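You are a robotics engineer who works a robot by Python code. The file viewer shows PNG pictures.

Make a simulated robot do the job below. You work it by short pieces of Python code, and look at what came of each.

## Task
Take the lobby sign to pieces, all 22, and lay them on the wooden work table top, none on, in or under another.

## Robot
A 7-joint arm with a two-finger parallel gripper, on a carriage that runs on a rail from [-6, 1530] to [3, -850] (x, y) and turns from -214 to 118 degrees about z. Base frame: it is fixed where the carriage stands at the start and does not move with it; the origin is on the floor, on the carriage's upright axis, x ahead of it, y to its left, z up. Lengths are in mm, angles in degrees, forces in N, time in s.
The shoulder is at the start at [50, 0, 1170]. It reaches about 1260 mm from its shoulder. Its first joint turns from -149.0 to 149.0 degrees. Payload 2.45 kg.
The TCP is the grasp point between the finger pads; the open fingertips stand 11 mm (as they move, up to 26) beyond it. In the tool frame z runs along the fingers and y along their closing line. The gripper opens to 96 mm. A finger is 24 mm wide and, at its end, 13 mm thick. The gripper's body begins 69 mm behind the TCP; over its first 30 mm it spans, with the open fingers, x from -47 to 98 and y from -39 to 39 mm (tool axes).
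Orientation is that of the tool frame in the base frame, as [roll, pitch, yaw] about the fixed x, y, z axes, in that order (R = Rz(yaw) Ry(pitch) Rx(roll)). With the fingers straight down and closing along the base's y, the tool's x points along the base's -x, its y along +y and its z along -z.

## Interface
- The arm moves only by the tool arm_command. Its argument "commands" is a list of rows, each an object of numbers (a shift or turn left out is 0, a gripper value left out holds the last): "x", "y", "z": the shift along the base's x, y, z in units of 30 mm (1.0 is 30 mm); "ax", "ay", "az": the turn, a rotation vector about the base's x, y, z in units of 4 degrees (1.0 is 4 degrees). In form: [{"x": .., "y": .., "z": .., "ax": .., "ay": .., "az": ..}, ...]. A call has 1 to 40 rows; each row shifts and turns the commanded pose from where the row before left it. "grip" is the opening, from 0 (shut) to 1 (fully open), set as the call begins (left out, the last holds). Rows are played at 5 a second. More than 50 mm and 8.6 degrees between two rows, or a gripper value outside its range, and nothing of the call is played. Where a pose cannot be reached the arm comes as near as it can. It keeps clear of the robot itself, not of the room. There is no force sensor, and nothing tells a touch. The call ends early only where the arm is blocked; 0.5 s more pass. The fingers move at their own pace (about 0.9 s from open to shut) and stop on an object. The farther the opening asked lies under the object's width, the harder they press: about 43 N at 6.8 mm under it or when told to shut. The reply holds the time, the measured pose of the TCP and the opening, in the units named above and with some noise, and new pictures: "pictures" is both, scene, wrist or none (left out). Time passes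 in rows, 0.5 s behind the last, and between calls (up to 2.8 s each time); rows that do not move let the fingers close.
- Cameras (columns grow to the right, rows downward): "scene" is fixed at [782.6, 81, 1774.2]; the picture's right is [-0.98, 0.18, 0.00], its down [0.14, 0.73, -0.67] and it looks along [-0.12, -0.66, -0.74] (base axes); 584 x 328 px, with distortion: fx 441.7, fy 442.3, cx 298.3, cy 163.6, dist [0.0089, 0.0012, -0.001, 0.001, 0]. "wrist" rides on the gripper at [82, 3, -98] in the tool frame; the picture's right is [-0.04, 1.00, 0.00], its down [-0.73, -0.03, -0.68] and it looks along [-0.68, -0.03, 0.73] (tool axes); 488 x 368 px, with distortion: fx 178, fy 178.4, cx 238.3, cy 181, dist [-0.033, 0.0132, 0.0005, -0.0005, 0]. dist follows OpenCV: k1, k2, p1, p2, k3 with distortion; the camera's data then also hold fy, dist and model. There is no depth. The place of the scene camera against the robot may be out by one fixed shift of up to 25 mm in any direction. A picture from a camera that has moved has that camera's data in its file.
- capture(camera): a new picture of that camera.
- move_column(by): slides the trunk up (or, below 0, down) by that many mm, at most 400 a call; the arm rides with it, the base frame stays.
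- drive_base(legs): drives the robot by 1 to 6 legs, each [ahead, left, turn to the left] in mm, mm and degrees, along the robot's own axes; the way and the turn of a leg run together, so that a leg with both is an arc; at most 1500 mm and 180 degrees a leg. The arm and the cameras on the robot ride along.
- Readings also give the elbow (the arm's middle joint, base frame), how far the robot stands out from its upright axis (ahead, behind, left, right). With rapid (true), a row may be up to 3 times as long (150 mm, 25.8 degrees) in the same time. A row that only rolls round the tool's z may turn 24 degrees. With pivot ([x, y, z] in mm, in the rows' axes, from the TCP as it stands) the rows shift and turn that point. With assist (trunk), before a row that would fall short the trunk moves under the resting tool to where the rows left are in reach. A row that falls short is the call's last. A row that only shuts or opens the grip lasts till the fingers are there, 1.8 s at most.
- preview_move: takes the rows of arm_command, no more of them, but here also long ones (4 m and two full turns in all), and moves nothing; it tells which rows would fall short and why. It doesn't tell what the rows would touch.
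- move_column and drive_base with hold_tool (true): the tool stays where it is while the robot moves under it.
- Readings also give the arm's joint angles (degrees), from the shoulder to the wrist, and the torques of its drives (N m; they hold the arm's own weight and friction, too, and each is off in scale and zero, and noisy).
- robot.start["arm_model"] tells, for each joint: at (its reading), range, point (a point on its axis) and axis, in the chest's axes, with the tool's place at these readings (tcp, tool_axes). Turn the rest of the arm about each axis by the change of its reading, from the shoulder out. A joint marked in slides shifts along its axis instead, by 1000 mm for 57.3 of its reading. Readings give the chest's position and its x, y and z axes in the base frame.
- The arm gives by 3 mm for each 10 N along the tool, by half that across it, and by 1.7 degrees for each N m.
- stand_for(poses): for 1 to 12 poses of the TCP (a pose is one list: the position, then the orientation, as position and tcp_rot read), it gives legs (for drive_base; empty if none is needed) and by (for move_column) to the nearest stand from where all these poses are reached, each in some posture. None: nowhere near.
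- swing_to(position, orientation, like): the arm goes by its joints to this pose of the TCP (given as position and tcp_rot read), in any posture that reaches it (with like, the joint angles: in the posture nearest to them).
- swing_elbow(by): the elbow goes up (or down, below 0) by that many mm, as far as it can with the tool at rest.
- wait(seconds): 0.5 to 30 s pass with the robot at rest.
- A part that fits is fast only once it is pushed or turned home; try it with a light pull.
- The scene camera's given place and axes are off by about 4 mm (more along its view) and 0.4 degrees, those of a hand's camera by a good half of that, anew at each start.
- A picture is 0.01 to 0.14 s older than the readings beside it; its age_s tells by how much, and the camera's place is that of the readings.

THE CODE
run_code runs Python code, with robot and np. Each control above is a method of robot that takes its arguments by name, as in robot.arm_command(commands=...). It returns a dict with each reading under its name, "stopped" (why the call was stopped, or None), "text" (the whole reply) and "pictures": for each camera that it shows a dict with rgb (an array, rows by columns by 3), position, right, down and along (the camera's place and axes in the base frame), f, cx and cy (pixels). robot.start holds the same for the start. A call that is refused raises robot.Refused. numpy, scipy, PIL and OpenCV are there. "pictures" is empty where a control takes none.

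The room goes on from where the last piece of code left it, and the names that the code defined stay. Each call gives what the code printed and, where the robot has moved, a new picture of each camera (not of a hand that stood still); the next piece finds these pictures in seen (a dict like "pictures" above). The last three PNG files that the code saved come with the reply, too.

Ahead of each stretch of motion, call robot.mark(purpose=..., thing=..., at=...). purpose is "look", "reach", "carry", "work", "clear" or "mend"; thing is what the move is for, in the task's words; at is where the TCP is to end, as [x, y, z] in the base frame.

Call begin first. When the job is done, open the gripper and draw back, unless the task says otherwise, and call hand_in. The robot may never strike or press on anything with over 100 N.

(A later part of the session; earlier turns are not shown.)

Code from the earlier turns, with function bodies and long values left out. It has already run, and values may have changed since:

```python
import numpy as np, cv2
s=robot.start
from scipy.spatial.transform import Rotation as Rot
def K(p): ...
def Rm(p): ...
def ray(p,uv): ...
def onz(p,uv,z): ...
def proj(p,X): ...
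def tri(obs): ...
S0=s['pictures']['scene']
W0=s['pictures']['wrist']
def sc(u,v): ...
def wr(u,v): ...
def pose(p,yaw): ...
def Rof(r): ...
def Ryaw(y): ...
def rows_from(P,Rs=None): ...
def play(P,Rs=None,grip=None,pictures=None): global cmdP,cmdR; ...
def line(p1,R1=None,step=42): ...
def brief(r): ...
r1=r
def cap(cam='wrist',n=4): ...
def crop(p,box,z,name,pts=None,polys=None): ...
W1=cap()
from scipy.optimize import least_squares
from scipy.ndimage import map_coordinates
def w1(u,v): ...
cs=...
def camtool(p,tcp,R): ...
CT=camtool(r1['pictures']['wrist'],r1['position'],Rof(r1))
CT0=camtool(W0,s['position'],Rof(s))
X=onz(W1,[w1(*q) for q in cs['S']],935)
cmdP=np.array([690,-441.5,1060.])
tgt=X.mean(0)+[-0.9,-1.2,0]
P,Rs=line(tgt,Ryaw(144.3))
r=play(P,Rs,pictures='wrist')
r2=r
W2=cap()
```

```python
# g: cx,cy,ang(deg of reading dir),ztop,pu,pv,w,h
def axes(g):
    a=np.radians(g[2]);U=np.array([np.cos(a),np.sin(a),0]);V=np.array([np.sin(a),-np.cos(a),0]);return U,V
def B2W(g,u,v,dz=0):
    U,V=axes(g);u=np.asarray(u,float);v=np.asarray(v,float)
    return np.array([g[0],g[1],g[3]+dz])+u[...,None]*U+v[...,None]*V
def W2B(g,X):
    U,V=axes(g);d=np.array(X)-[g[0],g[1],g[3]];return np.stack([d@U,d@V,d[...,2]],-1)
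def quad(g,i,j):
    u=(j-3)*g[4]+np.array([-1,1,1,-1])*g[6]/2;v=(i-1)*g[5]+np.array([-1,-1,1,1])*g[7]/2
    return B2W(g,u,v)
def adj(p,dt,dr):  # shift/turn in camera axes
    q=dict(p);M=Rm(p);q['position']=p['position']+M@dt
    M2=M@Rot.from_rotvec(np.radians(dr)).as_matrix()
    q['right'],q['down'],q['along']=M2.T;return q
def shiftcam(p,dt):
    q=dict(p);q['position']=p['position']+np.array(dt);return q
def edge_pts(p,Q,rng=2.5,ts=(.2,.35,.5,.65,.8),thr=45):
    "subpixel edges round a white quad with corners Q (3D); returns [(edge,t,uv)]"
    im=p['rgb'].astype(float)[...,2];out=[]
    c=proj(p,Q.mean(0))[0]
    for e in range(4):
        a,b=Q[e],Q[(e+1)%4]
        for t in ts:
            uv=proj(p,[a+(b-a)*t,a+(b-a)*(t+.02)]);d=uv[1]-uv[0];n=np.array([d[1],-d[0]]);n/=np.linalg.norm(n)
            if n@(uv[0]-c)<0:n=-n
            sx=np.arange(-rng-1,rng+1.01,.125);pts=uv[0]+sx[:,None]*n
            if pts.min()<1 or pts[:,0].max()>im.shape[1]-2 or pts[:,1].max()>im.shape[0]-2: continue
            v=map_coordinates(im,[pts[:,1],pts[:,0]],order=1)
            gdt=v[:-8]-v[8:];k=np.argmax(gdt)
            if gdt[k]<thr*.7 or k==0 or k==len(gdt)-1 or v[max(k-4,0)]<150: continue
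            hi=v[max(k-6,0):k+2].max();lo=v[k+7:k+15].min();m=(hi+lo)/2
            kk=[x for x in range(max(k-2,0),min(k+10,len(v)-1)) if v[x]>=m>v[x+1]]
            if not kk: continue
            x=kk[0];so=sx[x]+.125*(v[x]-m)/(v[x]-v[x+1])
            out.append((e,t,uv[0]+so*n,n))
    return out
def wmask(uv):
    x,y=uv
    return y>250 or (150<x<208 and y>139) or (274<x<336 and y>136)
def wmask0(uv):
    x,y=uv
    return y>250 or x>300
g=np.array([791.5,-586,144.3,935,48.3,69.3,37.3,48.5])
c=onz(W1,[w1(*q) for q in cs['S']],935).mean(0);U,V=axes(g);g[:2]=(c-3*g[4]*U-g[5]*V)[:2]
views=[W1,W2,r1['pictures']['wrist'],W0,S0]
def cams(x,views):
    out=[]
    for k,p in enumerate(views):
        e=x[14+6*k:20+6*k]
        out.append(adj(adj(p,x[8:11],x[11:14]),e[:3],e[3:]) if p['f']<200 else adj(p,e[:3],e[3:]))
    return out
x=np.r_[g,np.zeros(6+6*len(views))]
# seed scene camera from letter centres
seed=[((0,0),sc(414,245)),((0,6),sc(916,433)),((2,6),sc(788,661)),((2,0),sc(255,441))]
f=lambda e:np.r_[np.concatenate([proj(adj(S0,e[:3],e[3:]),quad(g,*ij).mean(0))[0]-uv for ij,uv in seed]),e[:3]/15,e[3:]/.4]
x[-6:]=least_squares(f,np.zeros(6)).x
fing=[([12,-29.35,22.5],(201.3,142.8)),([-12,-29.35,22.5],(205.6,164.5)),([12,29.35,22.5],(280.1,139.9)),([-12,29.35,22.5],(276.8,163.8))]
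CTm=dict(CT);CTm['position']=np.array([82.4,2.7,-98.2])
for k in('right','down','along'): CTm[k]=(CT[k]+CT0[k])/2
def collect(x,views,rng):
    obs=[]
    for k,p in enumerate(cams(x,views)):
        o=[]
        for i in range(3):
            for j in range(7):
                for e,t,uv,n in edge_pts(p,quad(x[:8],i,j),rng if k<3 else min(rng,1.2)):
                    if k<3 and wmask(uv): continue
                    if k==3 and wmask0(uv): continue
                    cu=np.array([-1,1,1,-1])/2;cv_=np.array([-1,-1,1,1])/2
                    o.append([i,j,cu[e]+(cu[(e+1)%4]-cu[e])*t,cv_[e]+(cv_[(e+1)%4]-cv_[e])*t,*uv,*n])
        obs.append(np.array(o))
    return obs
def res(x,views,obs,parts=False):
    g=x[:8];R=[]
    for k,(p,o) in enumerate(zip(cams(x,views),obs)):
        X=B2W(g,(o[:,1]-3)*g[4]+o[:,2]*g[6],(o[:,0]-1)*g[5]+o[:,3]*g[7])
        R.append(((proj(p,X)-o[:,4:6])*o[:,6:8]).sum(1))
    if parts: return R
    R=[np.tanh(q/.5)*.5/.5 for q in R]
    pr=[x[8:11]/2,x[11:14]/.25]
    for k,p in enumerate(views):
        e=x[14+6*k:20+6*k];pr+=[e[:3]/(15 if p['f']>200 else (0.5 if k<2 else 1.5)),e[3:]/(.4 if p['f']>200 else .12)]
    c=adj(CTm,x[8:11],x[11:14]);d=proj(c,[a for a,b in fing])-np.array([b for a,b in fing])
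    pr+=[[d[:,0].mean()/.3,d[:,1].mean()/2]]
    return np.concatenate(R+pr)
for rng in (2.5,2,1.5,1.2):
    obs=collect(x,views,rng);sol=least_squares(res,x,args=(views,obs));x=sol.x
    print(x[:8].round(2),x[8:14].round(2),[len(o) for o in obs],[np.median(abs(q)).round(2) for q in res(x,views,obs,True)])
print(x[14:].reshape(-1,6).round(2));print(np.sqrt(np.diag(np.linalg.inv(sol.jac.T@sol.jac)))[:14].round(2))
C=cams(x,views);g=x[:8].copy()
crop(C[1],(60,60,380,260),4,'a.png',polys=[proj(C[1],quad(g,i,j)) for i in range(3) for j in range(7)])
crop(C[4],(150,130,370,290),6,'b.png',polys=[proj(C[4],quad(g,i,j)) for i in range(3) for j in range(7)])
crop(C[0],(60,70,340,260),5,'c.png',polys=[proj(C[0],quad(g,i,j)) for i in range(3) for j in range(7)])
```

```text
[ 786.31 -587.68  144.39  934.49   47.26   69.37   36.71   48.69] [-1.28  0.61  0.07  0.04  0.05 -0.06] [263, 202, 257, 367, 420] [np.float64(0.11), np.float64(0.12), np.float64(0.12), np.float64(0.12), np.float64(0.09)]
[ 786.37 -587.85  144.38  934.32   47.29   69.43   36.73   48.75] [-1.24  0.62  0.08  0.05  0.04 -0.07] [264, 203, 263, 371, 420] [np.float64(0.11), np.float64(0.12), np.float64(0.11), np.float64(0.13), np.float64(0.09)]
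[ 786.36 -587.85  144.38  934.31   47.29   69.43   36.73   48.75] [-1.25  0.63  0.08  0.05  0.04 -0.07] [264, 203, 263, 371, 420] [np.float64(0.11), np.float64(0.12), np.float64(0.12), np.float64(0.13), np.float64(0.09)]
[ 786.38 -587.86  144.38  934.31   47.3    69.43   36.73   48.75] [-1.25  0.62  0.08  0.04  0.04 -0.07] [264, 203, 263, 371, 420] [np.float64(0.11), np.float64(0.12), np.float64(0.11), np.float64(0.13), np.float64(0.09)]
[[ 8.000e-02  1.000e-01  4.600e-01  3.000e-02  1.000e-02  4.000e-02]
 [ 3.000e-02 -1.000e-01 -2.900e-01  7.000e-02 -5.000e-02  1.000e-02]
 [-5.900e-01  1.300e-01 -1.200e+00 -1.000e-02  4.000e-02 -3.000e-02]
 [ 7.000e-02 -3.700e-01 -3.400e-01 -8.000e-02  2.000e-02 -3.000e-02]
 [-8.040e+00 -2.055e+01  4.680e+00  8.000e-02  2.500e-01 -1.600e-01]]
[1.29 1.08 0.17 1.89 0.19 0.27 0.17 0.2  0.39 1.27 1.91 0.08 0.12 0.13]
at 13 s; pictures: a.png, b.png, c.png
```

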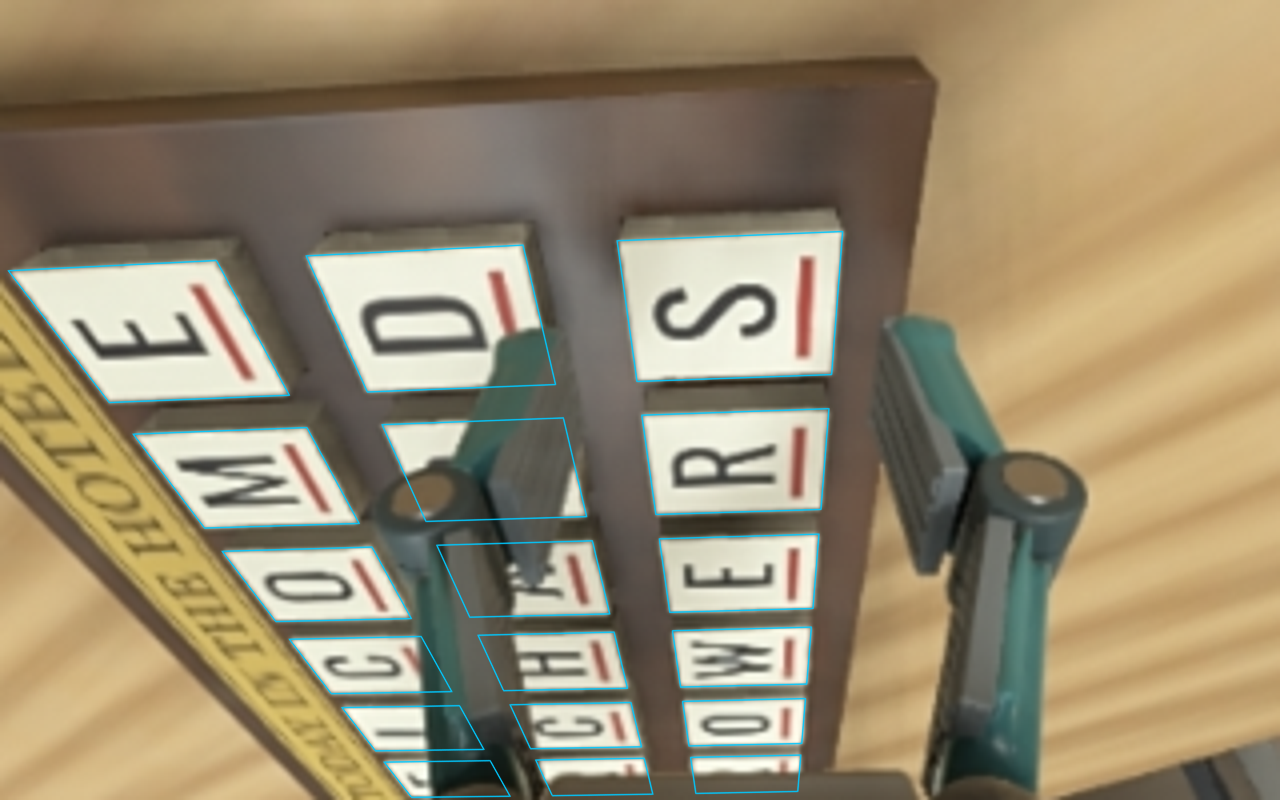

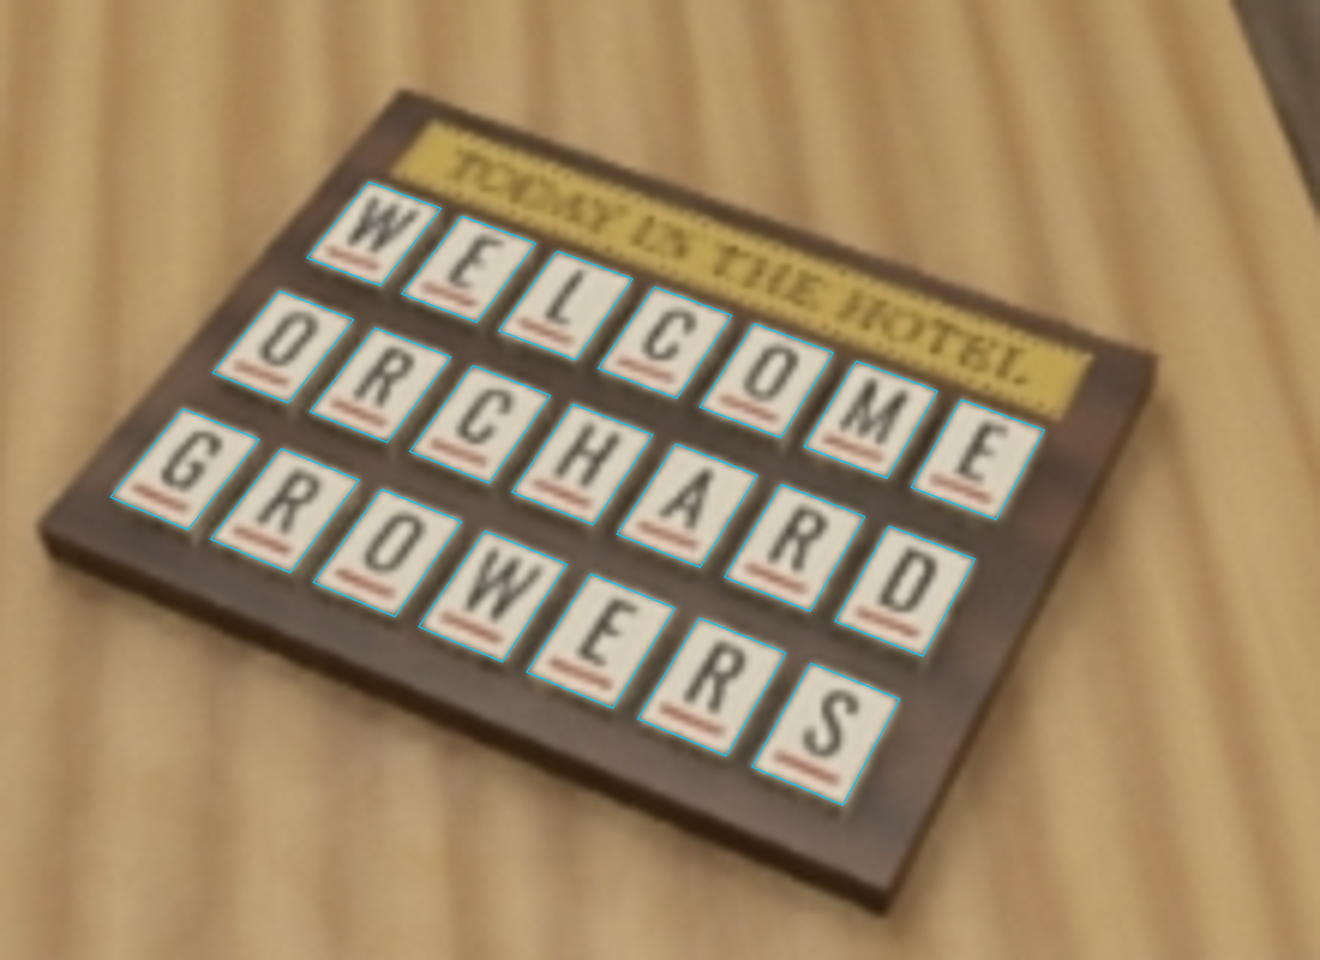

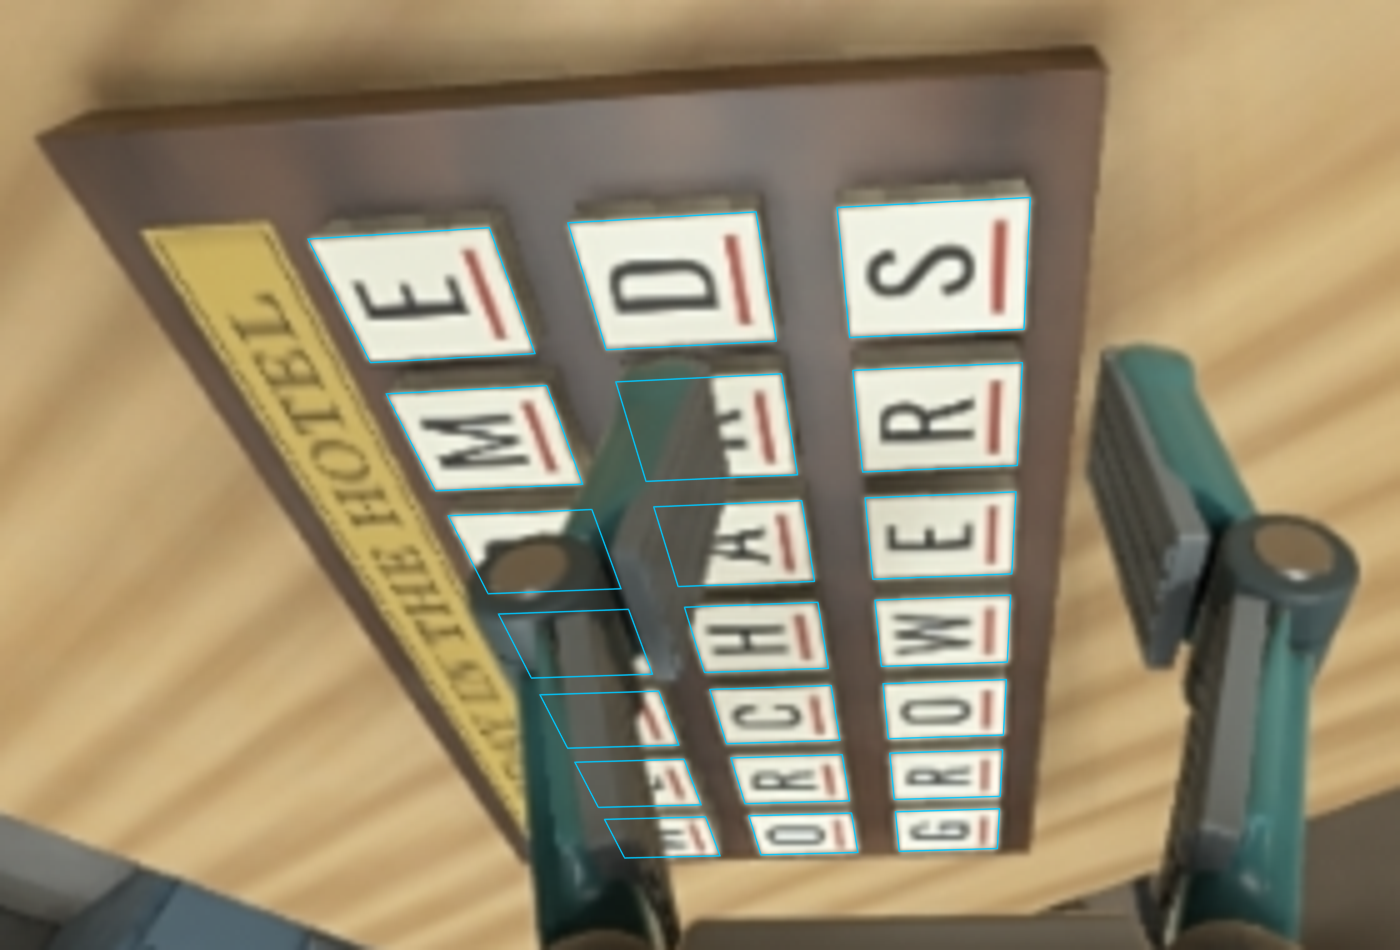

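```python
def w2(u,v): return (60+(u+.5)/4-.5,60+(v+.5)/4-.5)
def depth(p,X,uv):
    dz=np.arange(0,40,.1);e=np.linalg.norm(proj(p,X-np.c_[0*dz,0*dz,dz])-uv,axis=1);return round(dz[e.argmin()],1),round(e.min(),2)
print('tile',depth(C[1],quad(g,0,6)[2],w2(238,239)),depth(C[1],quad(g,0,6)[3],w2(301,372)),depth(C[1],quad(g,0,5)[2],w2(321,401)),depth(C[1],quad(g,2,6)[2],w2(836,209)),depth(C[1],quad(g,2,6)[1],w2(624,217)),depth(C[1],quad(g,0,6)[1],w2(48,246)))
BR,e=tri([(C[1],w2(937,81)),(C[0],w1(1108,68)),(C[4],sc(841,794))]);print('BR',BR,e,W2B(g,BR))
TR,e=tri([(C[0],w1(37,137)),(C[3],wr(816,492)),(C[4],sc(1063,346))]);print('TR',TR,e,W2B(g,TR))
TL,e=tri([(C[3],wr(637,682)),(C[4],sc(437,124))]);print('TL',TL,e,W2B(g,TL))
print('tc',tri([(C[4],(675/2-.25,170/2-.25)),(C[3],wr(316,410))]))
for zb in (921,922.3,924):
    X=onz(C[1],[w2(937,81)],zb)[0];X2=onz(C[0],[w1(37,137)],zb)[0]
    print(zb,W2B(g,X),depth(C[1],X,w2(914,57)),W2B(g,X2),depth(C[0],X2,w1(88,111)))
crop(C[1],(60,110,170,175),12,'a.png',polys=[proj(C[1],quad(g,i,j)-[0,0,12]) for i in range(3) for j in range(5,7)])
crop(C[1],(205,65,305,165),12,'b.png')
```

```text
tile (np.float64(10.4), np.float64(0.37)) (np.float64(9.3), np.float64(0.96)) (np.float64(11.1), np.float64(0.62)) (np.float64(11.9), np.float64(0.21)) (np.float64(12.8), np.float64(0.41)) (np.float64(12.9), np.float64(0.12))
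BR [ 700.22295205 -387.57338198  923.07902268] [0.6, 0.5, 1.0] [186.68989784 112.63478673 -11.23318978]
TR [ 541.5527557  -610.63335017  918.55844623] [1.1, 3.2, 2.1] [ 185.76085965 -161.10070149  -15.75376623]
TL [ 842.7420268  -819.4391295   923.75580353] [2.6, 2.6] [-180.68504678 -155.42371551  -10.55640893]
tc (array([  445.68781988, -1046.52658097,   902.82731403]), [1.0, 1.0])
921 [185.57339802 113.16643088 -13.31221246] (np.float64(21.9), np.float64(0.24)) [ 185.3176995  -159.67723425  -13.31221246] (np.float64(19.8), np.float64(0.46))
922.3 [185.88873063 112.81521113 -12.01221246] (np.float64(21.8), np.float64(0.24)) [ 185.65576773 -158.4529729   -12.01221246] (np.float64(19.7), np.float64(0.46))
924 [186.30108866 112.35592377 -10.31221246] (np.float64(21.5), np.float64(0.24)) [ 186.09785695 -156.85201575  -10.31221246] (np.float64(19.6), np.float64(0.46))
at 13 s; pictures: a.png, b.png
```

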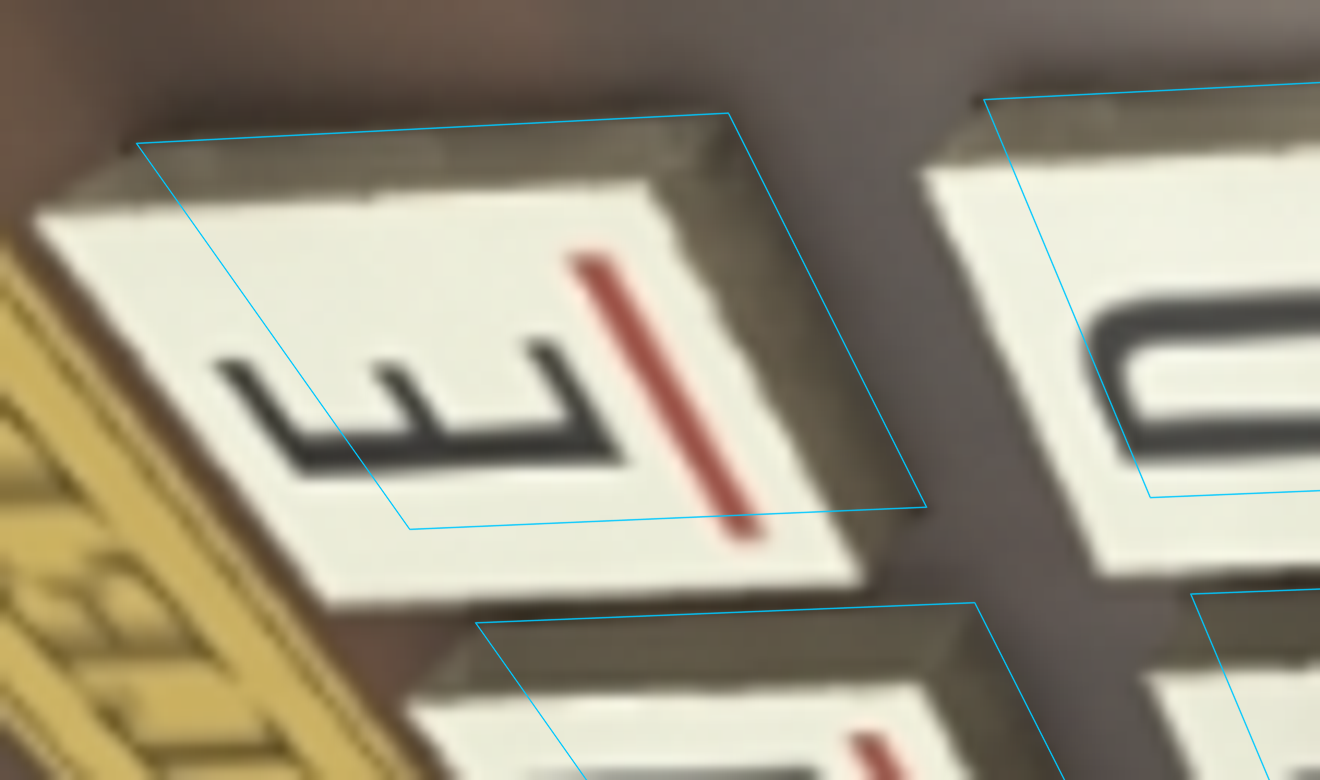

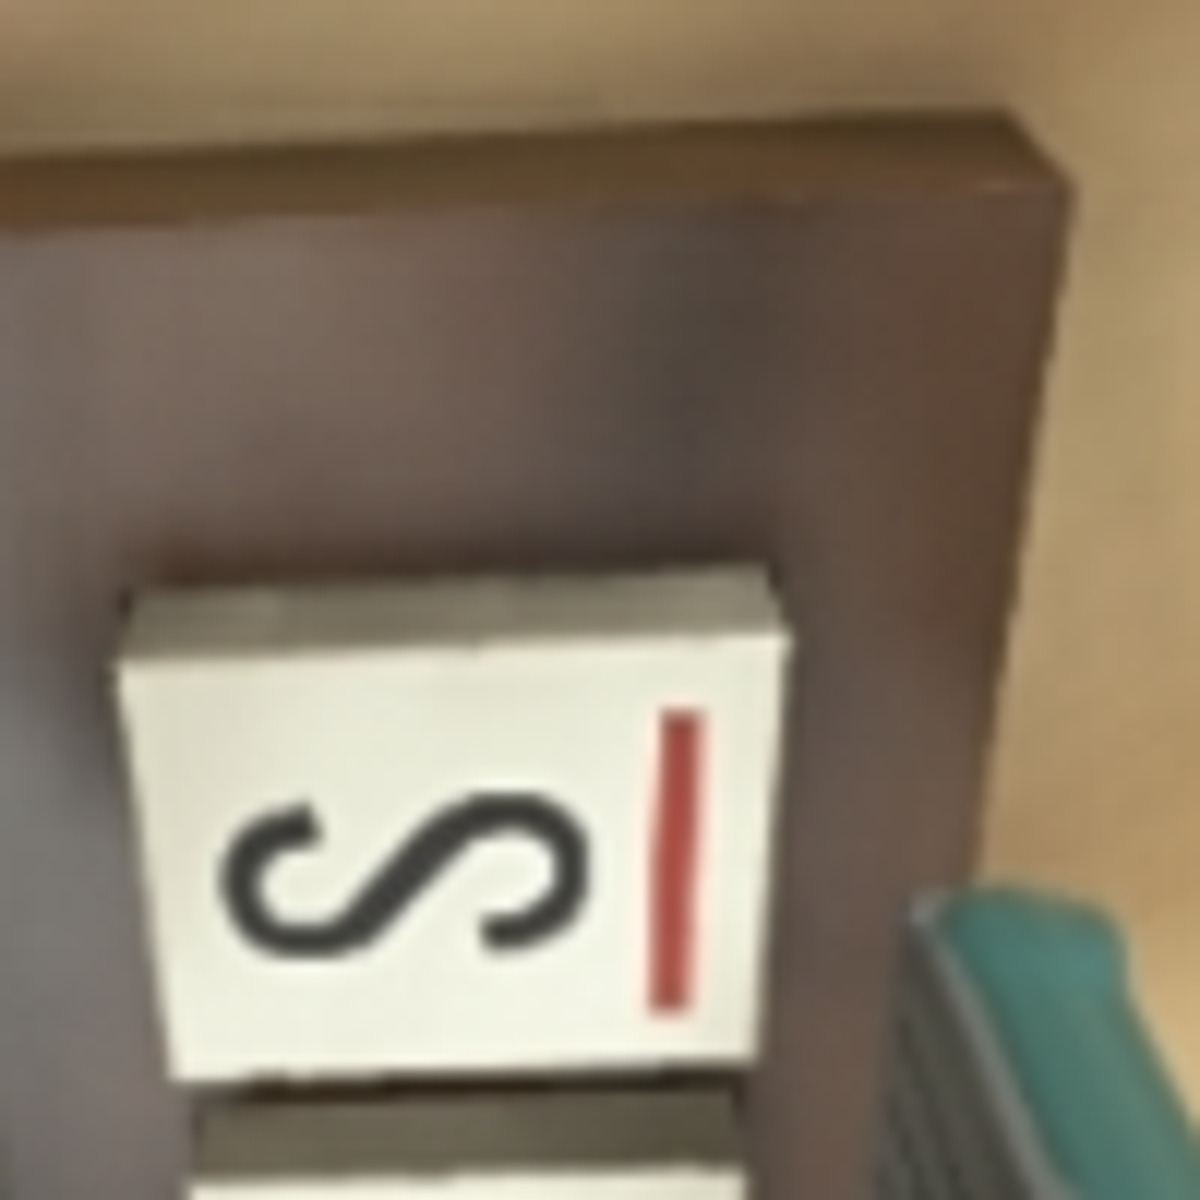

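```python
MT,MR=x[8:11].copy(),x[11:14].copy(); SE=x[-6:].copy()
def fixw(p): return adj(p,MT,MR)
def fixs(p): return adj(p,SE[:3],SE[3:])
def tileP(i,j,z): 
    q=B2W(g,(j-3)*g[4],(i-1)*g[5]);q[2]=z;return q
cmdP=np.array([710.5,-449.5,984.1]);cmdR=Ryaw(144.15)
RG=Ryaw(g[2]);ZG=950
tgt=tileP(2,6,ZG);print(tgt)
robot.mark(purpose='reach',thing='letter tile S of the lobby sign',at=tgt.tolist())
a=tileP(2,6,972);b=tileP(2,6,957)
r=play([a,b,tgt],[RG]*3,pictures='wrist');brief(r)
W3=fixw(cap())
crop(W3,(150,100,340,230),7,'a.png',polys=[proj(W3,quad(g,i,j)) for i in range(1,3) for j in range(5,7)])
```

```text
[ 711.48021152 -448.78825911  950.        ]
None t 14.3 [711.9, -449.4, 951.7] [180.0, 0.2, 144.1] w 58.7 tq [0.56, 20.98, -0.21, -1.45, -0.1, 0.07, 0.03]
at 14 s; pictures: scene, wrist, a.png
```

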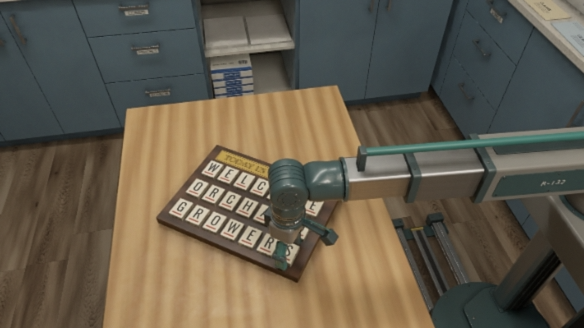

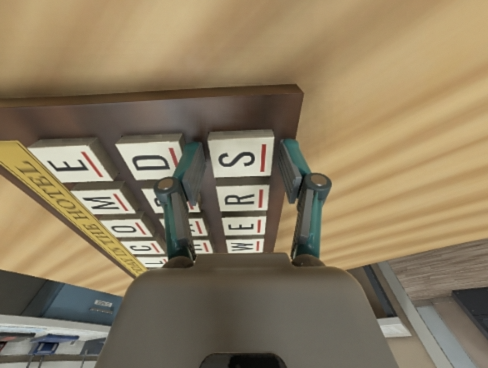

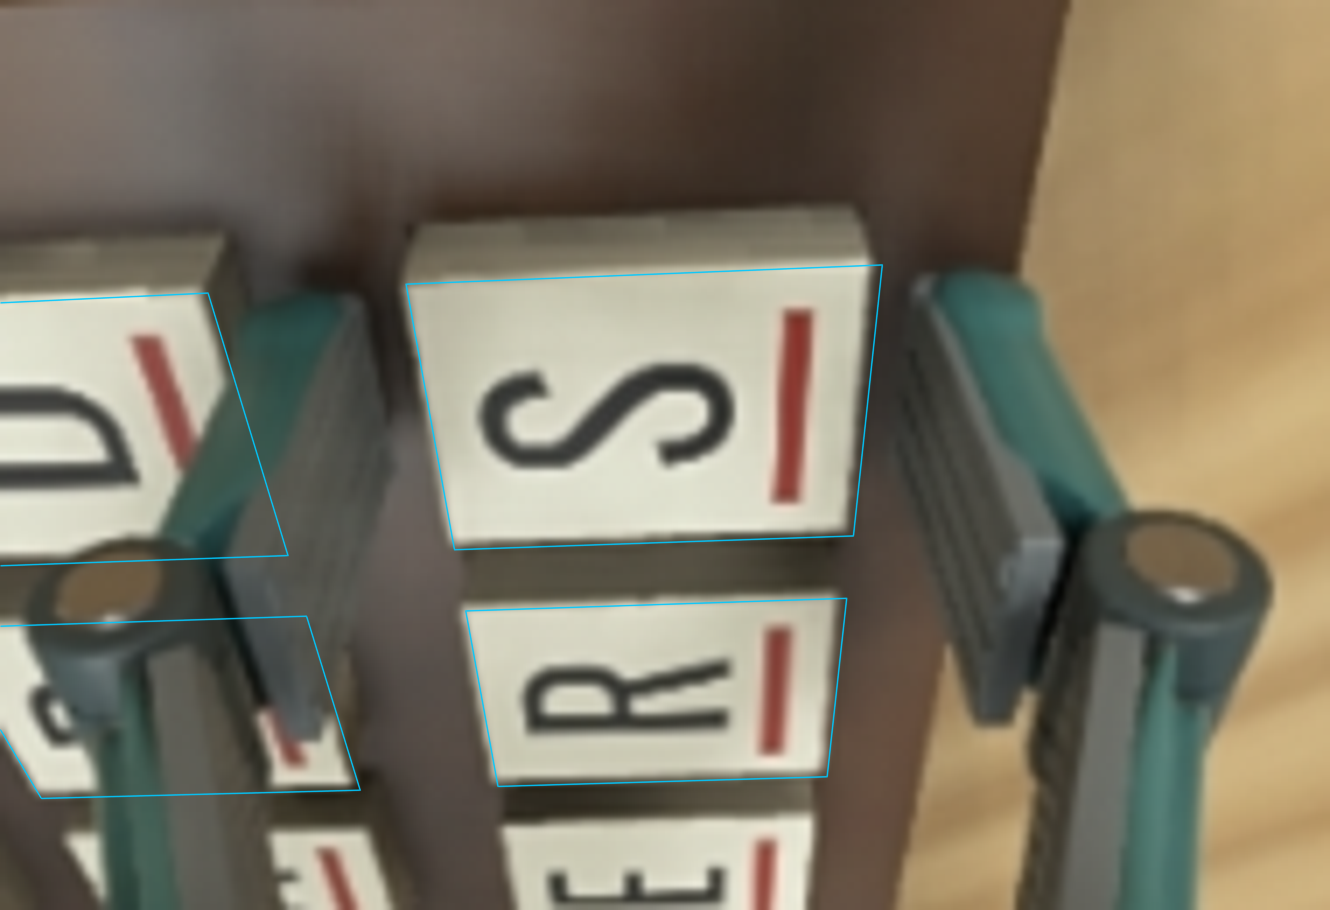

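```python
def fitgrid(p,tiles,mask=wmask,gq=None,rngs=(3,2,1.2)):
    "shift (dx,dy,dz,dang) of the grid as seen from picture p"
    g0=(g if gq is None else gq)
    def gg(e):
        h=g0.copy();h[[0,1,3,2]]+=e;return h
    e=np.zeros(4);cu=np.array([-1,1,1,-1])/2;cv_=np.array([-1,-1,1,1])/2
    for rng in rngs:
        o=[]
        for i,j in tiles:
            for ed,t,uv,n in edge_pts(p,quad(gg(e),i,j),rng):
                if mask is not None and mask(uv): continue
                o.append([i,j,cu[ed]+(cu[(ed+1)%4]-cu[ed])*t,cv_[ed]+(cv_[(ed+1)%4]-cv_[ed])*t,*uv,*n])
        o=np.array(o)
        if len(o)<8: return None,0,9
        def f(e):
            h=gg(e);X=B2W(h,(o[:,1]-3)*h[4]+o[:,2]*h[6],(o[:,0]-1)*h[5]+o[:,3]*h[7])
            return np.r_[((proj(p,X)-o[:,4:6])*o[:,6:8]).sum(1),e*[.01,.01,.02,.05]]
        e=least_squares(f,e,loss='soft_l1',f_scale=.3).x
    return gg(e),len(o),np.median(abs(f(e)))
left={(i,j) for i in range(3) for j in range(7)}
for p,rr in((W3,r),(fixw(W2),r2)):
    h,n,m=fitgrid(p,left);print((h-g)[:4].round(2),n,m)
    c=B2W(h,3*h[4],h[5]);print('tile in tool',Rof(rr).inv().apply(c-np.array(rr['position'])).round(2), 'tile',c.round(1))
    print(p['position'],rr['position'])
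print(r['text'])
```

```text
[-0.56 -0.92 -0.12 -1.22] 158 0.1608099700624776
tile in tool [ 0.53 -0.52 18.61] tile [ 711.2 -449.5  933.1]
[ 644.42407364 -399.99042339 1047.86510762] [711.9, -449.4, 951.7]
[ 0.5  -0.14  0.01  0.05] 203 0.1339517244338412
tile in tool [-0.64  1.61 49.44] tile [ 712.  -448.9  934.4]
[ 644.12708663 -400.69094347 1083.06642702] [710.4, -449.7, 983.8]
t: 14.3
position: [711.9, -449.4, 951.7]
tcp_rot: [180.0, 0.2, 144.1]
grip_width: 58.7
joint angles: [4.1, 89.8, 6.2, 5.4, -0.2, -89.6, 31.6]
joint torques: [0.56, 20.98, -0.21, -1.45, -0.1, 0.07, 0.03]
elbow: [607.5, -440.6, 1166.8]
joints allow a turn about the tool's z of: [140.0, -200.0]
trunk travel left (down, up): [-675.0, 35.0]
robot x, y, heading: [-0.5, -399.5, -0.3]
stands out: [758.0, 218.0, 2139.0, 663.0]
chest position: [0.6, -397.9, 1170.1]
chest axes: [[1.0, -0.0038, 0.0], [0.0038, 1.0, 0.0], [0.0, 0.0, 1.0]]
at 14 s; pictures: none, as the robot has not moved
```

```python
robot.mark(purpose='work',thing='letter tile S: grip and pull out of the board',at=tileP(2,6,ZG+14).tolist())
r=play([cmdP.copy()],grip=40/96,pictures='wrist');brief(r);W4=fixw(r['pictures']['wrist'])
p0=cmdP.copy()
r=play([p0+[0,0,z] for z in (2,5,9,14)],pictures='both');brief(r)
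W5=fixw(cap())
crop(W4,(150,80,340,230),6,'a.png')
crop(W5,(150,80,340,230),6,'b.png',polys=[proj(W5,quad(g,i,j)) for i in range(1,3) for j in range(5,7)])
print(fitgrid(W5,left-{(2,6),(2,5)})[0]-g)
```

```text
None t 15.6 [711.3, -449.4, 951.5] [180.0, 0.2, 144.1] w 48.1 tq [0.27, 21.84, 0.48, -0.54, 0.07, 0.04, -0.04]
None t 17.0 [711.7, -447.3, 963.8] [180.0, 0.2, 144.1] w 48.1 tq [0.65, 22.28, 1.16, 1.18, -0.12, -0.07, -0.02]
[ 0.06212534 -0.13700587 -0.0025593  -0.59851648  0.          0.
  0.          0.        ]
at 17 s; pictures: scene, wrist, a.png, b.png
```

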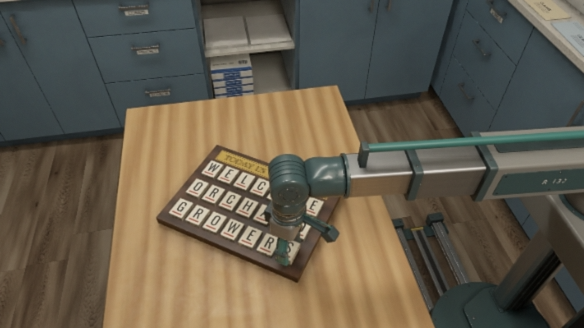

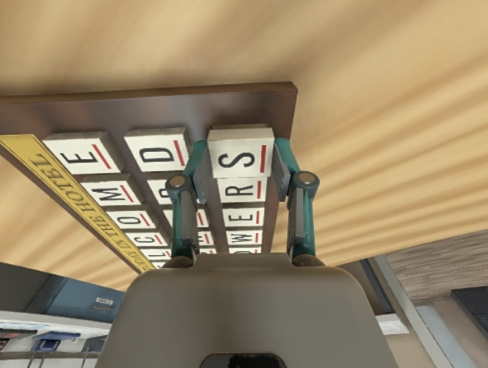

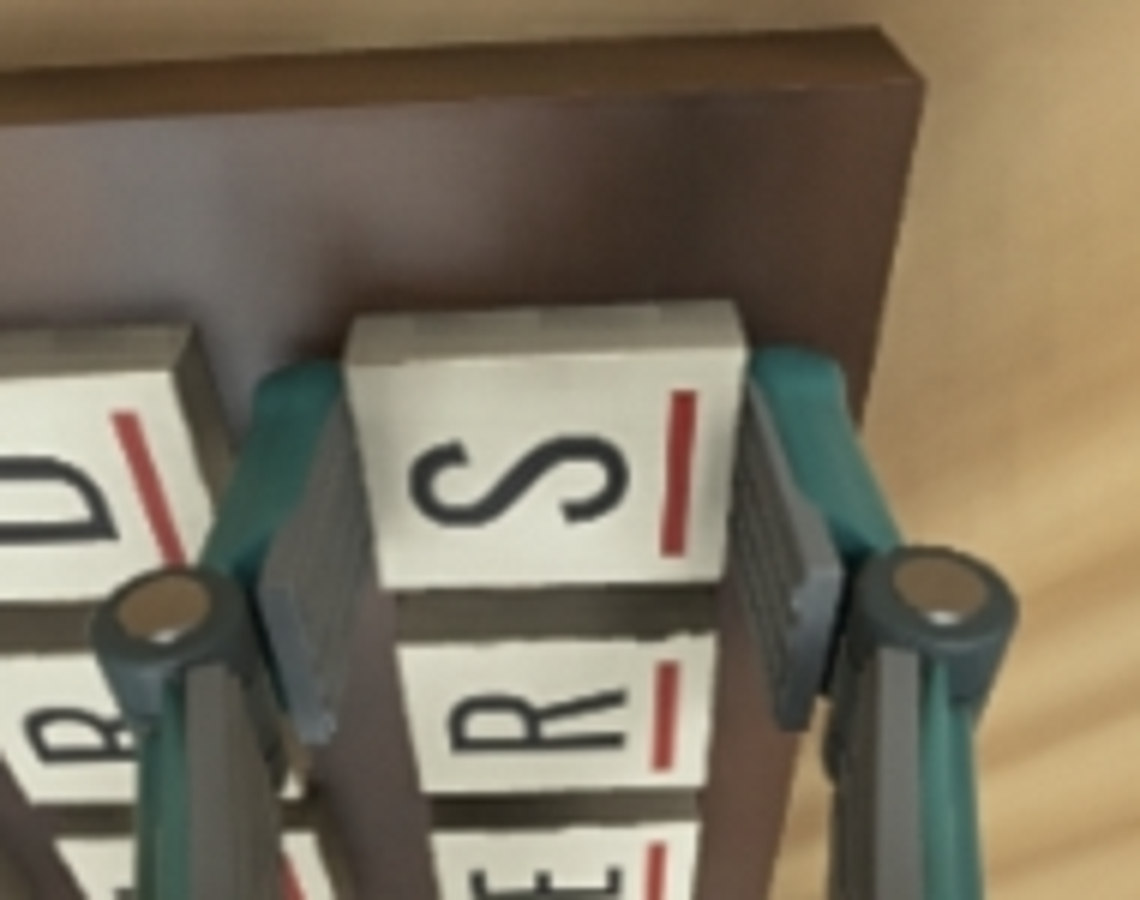

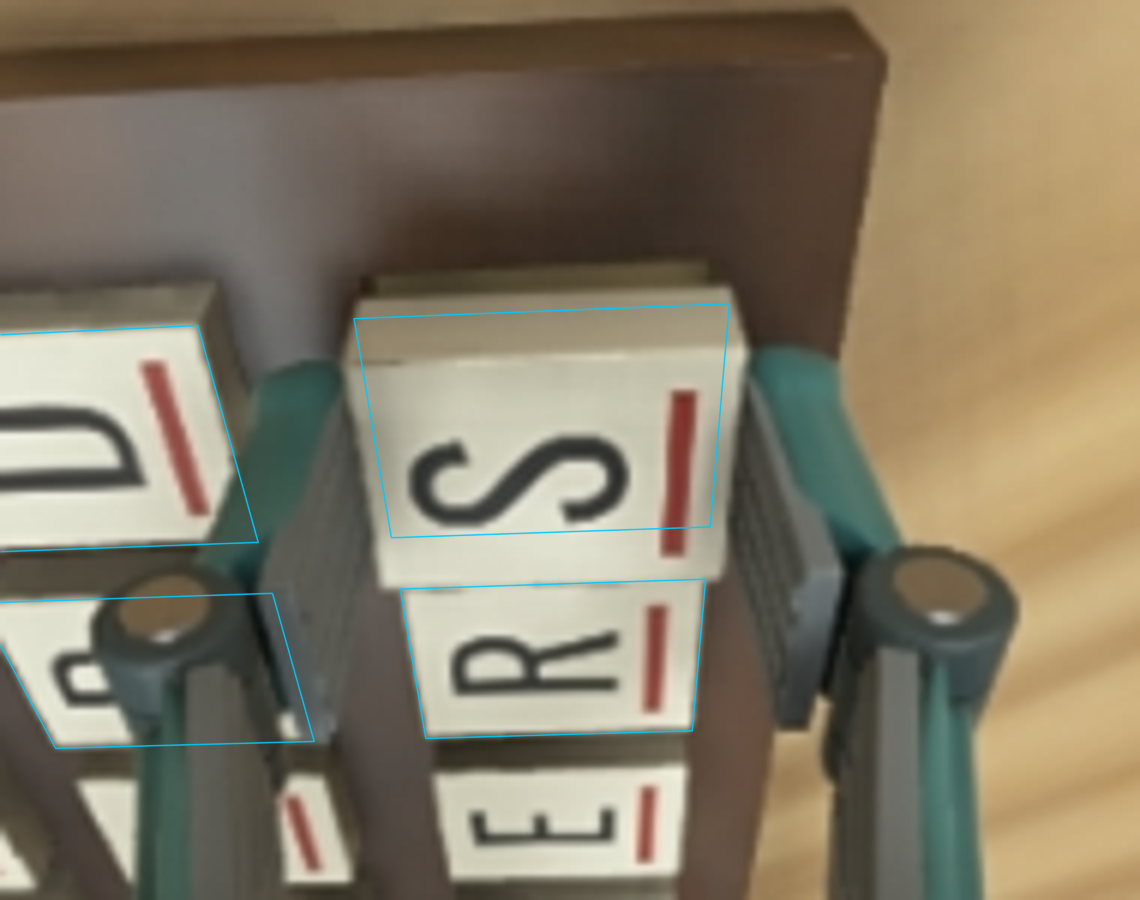

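```python
def cr(box,z): return lambda u,v:(box[0]+(u+.5)/z-.5,box[1]+(v+.5)/z-.5)
f5=cr((150,80),6)
gs=g.copy();gs[3]+=14
h,n,m=fitgrid(W5,[(2,6)],mask=None,gq=gs);print(h-gs,n,m)
Q=quad(gs,2,6)-[0,0,.6]
print(depth(W5,Q[2],f5(729,287)),depth(W5,Q[1],f5(358,301)))
print('pocket',depth(W5,quad(g,2,6)[2]-[0,0,.6],f5(708,260)),depth(W5,quad(g,2,6)[1]-[0,0,.6],f5(376,275)))
crop(W5,(200,115,285,150),16,'a.png',polys=[proj(W5,Q),proj(W5,Q-[0,0,16])])
SC=fixs(S0)
place={}
for j in range(7):
    place[(2,j)]=B2W(g,55+(j-3)*55,262)
    place[(1,j)]=B2W(g,20+(j-3)*55,177)
    place[(0,j)]=B2W(g,-25+(j-3)*55,-220)
polys=[]
for k,q in place.items():
    q[2]=918;uv=W2B(g,q);Qd=B2W(g,uv[0]+np.array([-1,1,1,-1])*18.4,uv[1]+np.array([-1,-1,1,1])*24.4);Qd[:,2]=918;polys.append(proj(SC,Qd))
    print(k,q.round(),round(np.hypot(q[0]-50,q[1]+398)))
crop(SC,(90,70,450,328),3,'b.png',polys=polys)
print(onz(SC,[(675/2,170/2),(253/2,216/2),(207/2,655/2),(868/2,655/2)],902).round())
```

```text
Traceback (most recent call last):
  File "code14", line 5, in <module>
    h,n,m=fitgrid(W5,[(2,6)],mask=None,gq=gs);print(h-gs,n,m)
                                                    ~^~~
TypeError: unsupported operand type(s) for -: 'NoneType' and 'float'
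at 17 s; pictures: none, as the robot has not moved
```

```python
Q=quad(gs,2,6)-[0,0,.9]
print(depth(W5,Q[2],f5(748,348)),depth(W5,Q[2],f5(729,287)),depth(W5,Q[1],f5(358,301)))
print('pocket',depth(W5,quad(g,2,6)[2]-[0,0,.6],f5(708,260)),depth(W5,quad(g,2,6)[1]-[0,0,.6],f5(376,275)))
crop(W5,(200,115,285,185),14,'a.png',polys=[proj(W5,Q),proj(W5,Q-[0,0,16])])
SC=fixs(S0)
place={}
for j in range(7):
    place[(2,j)]=B2W(g,55+(j-3)*55,262)
    place[(1,j)]=B2W(g,20+(j-3)*55,177)
    place[(0,j)]=B2W(g,-25+(j-3)*55,-220)
polys=[]
for k,q in place.items():
    q[2]=918;uv=W2B(g,q);Qd=B2W(g,uv[0]+np.array([-1,1,1,-1])*18.4,uv[1]+np.array([-1,-1,1,1])*24.4);Qd[:,2]=918;polys.append(proj(SC,Qd))
    print(k,q.round(),round(np.hypot(q[0]-50,q[1]+398)))
crop(SC,(90,70,450,328),3,'b.png',polys=polys)
print(onz(SC,[(675/2,170/2),(253/2,216/2),(207/2,655/2),(868/2,655/2)],902).round())
```

```text
(np.float64(1.2), np.float64(0.98)) (np.float64(17.3), np.float64(0.77)) (np.float64(17.9), np.float64(0.02))
pocket (np.float64(12.8), np.float64(1.33)) (np.float64(12.8), np.float64(1.81))
(2, 0) [1028. -439.  918.] 979
(1, 0) [1007. -528.  918.] 966
(0, 0) [ 813. -877.  918.] 901
(2, 1) [ 984. -407.  918.] 934
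(1, 1) [ 963. -496.  918.] 918
(0, 1) [ 768. -845.  918.] 846
(2, 2) [ 939. -375.  918.] 889
(1, 2) [ 918. -464.  918.] 870
(0, 2) [ 723. -813.  918.] 791
(2, 3) [ 894. -343.  918.] 846
(1, 3) [ 873. -432.  918.] 824
(0, 3) [ 679. -781.  918.] 736
(2, 4) [ 850. -311.  918.] 804
(1, 4) [ 829. -400.  918.] 779
(0, 4) [ 634. -749.  918.] 681
(2, 5) [ 805. -279.  918.] 764
(1, 5) [ 784. -368.  918.] 734
(0, 5) [ 589. -717.  918.] 627
(2, 6) [ 760. -247.  918.] 726
(1, 6) [ 739. -336.  918.] 692
(0, 6) [ 544. -685.  918.] 572
[[  445. -1048.   902.]
 [ 1106. -1052.   902.]
 [ 1103.  -363.   902.]
 [  446.  -241.   902.]]
at 17 s; pictures: a.png, b.png
```

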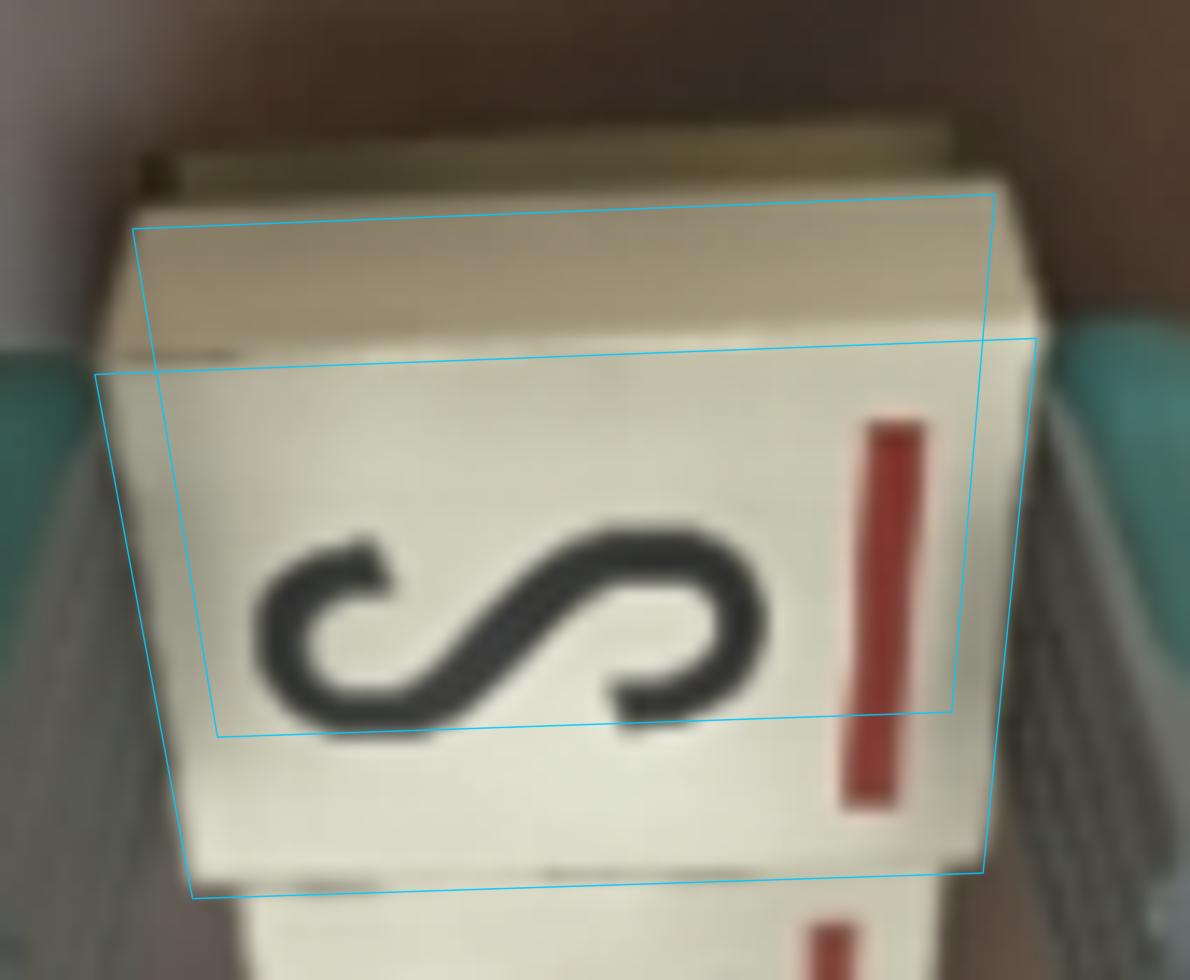

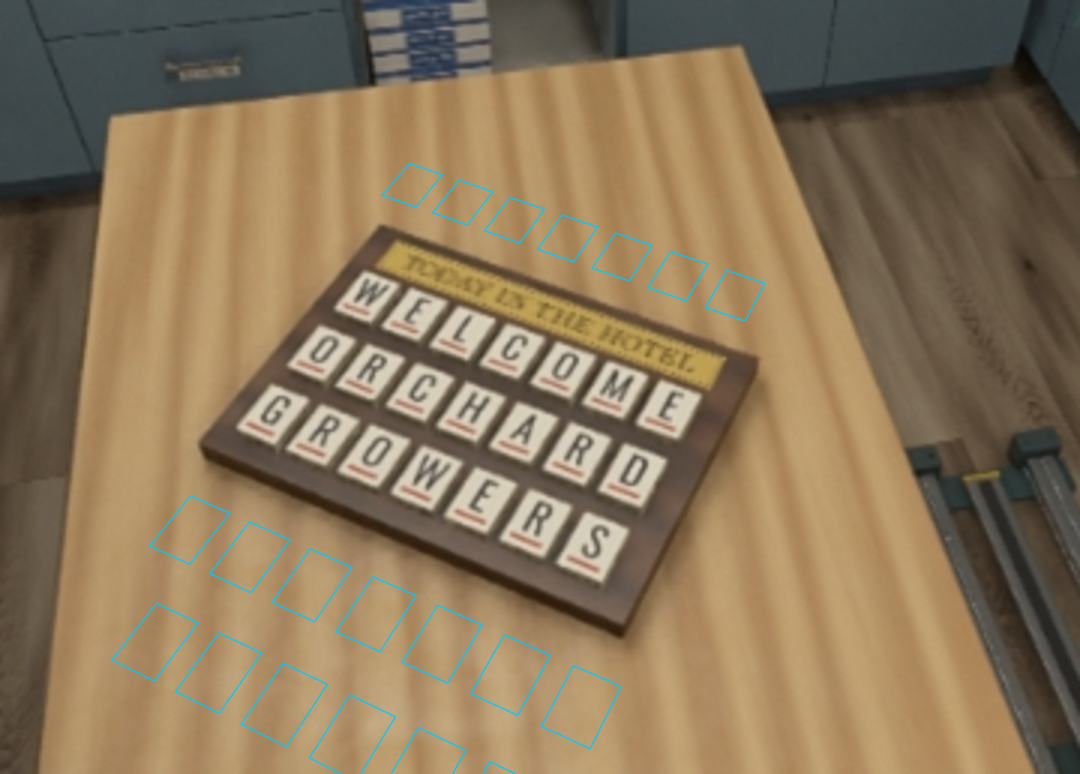

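```python
for j in range(7):
    place[(2,j)]=B2W(g,(j-3)*55,177)
    place[(0,j)]=B2W(g,-65+(j-3)*55,-305)
    place[(1,j)]=B2W(g,-35+(j-3)*55,-220)
names=['WELCOME','ORCHARD','GROWERS']
def arc(p0,p1,up,down,peak):
    "straight up through heights up, a rounded hop, straight down through heights down"
    p0=np.array(p0,float);p1=np.array(p1,float)
    P=[np.r_[p0[:2],z] for z in up];za=up[-1] if len(up) else p0[2];zb=down[0]
    D=np.linalg.norm((p1-p0)[:2])
    n=3
    while True:
        k=np.arange(n);v=np.minimum(np.minimum(k,k[::-1])*.55+.33,1);
        if D*v.max()/v.sum()<=46: break
        n+=1
    t=np.cumsum(v)/v.sum()
    for k,a in enumerate(t):
        f=(k+1)/n
        z=zb if k==n-1 else peak-(peak-za)*max(0,1-(k+1)/1.8)**2-(peak-zb)*max(0,1-(n-1-k)/1.8)**2
        P.append(np.r_[p0[:2]+(p1-p0)[:2]*a,z])
    P+=[np.r_[p1[:2],z] for z in down[1:]]
    st=np.linalg.norm(np.diff(np.vstack([p0]+P),axis=0),axis=1);assert st.max()<49.5,st
    return P
ZP=ZG-16
tgt=np.r_[place[(2,6)][:2],ZP]
P=arc(cmdP,tgt,[],[962,945,ZP+3,ZP],978);print(np.round(P,1))
robot.mark(purpose='carry',thing='letter tile S to the table top',at=tgt.tolist())
r=play(P,pictures='both');brief(r)
W6=fixw(cap())
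crop(W6,(130,60,350,230),6,'a.png')
print(fitgrid(W6,left-{(2,6)})[0]-g)
```

```text
[[ 717.5 -435.   975.2]
 [ 733.4 -398.3  978. ]
 [ 749.4 -361.6  974.8]
 [ 755.3 -347.9  962. ]
 [ 755.3 -347.9  945. ]
 [ 755.3 -347.9  937. ]
 [ 755.3 -347.9  934. ]]
None t 18.7 [754.2, -347.6, 934.2] [180.0, 0.2, 144.1] w 48.1 tq [0.02, 22.98, -0.23, -0.68, 0.07, 0.04, -0.06]
[-0.81068936 -2.11585141  0.00769944 -0.5064998   0.          0.
  0.          0.        ]
at 19 s; pictures: scene, wrist, a.png
```

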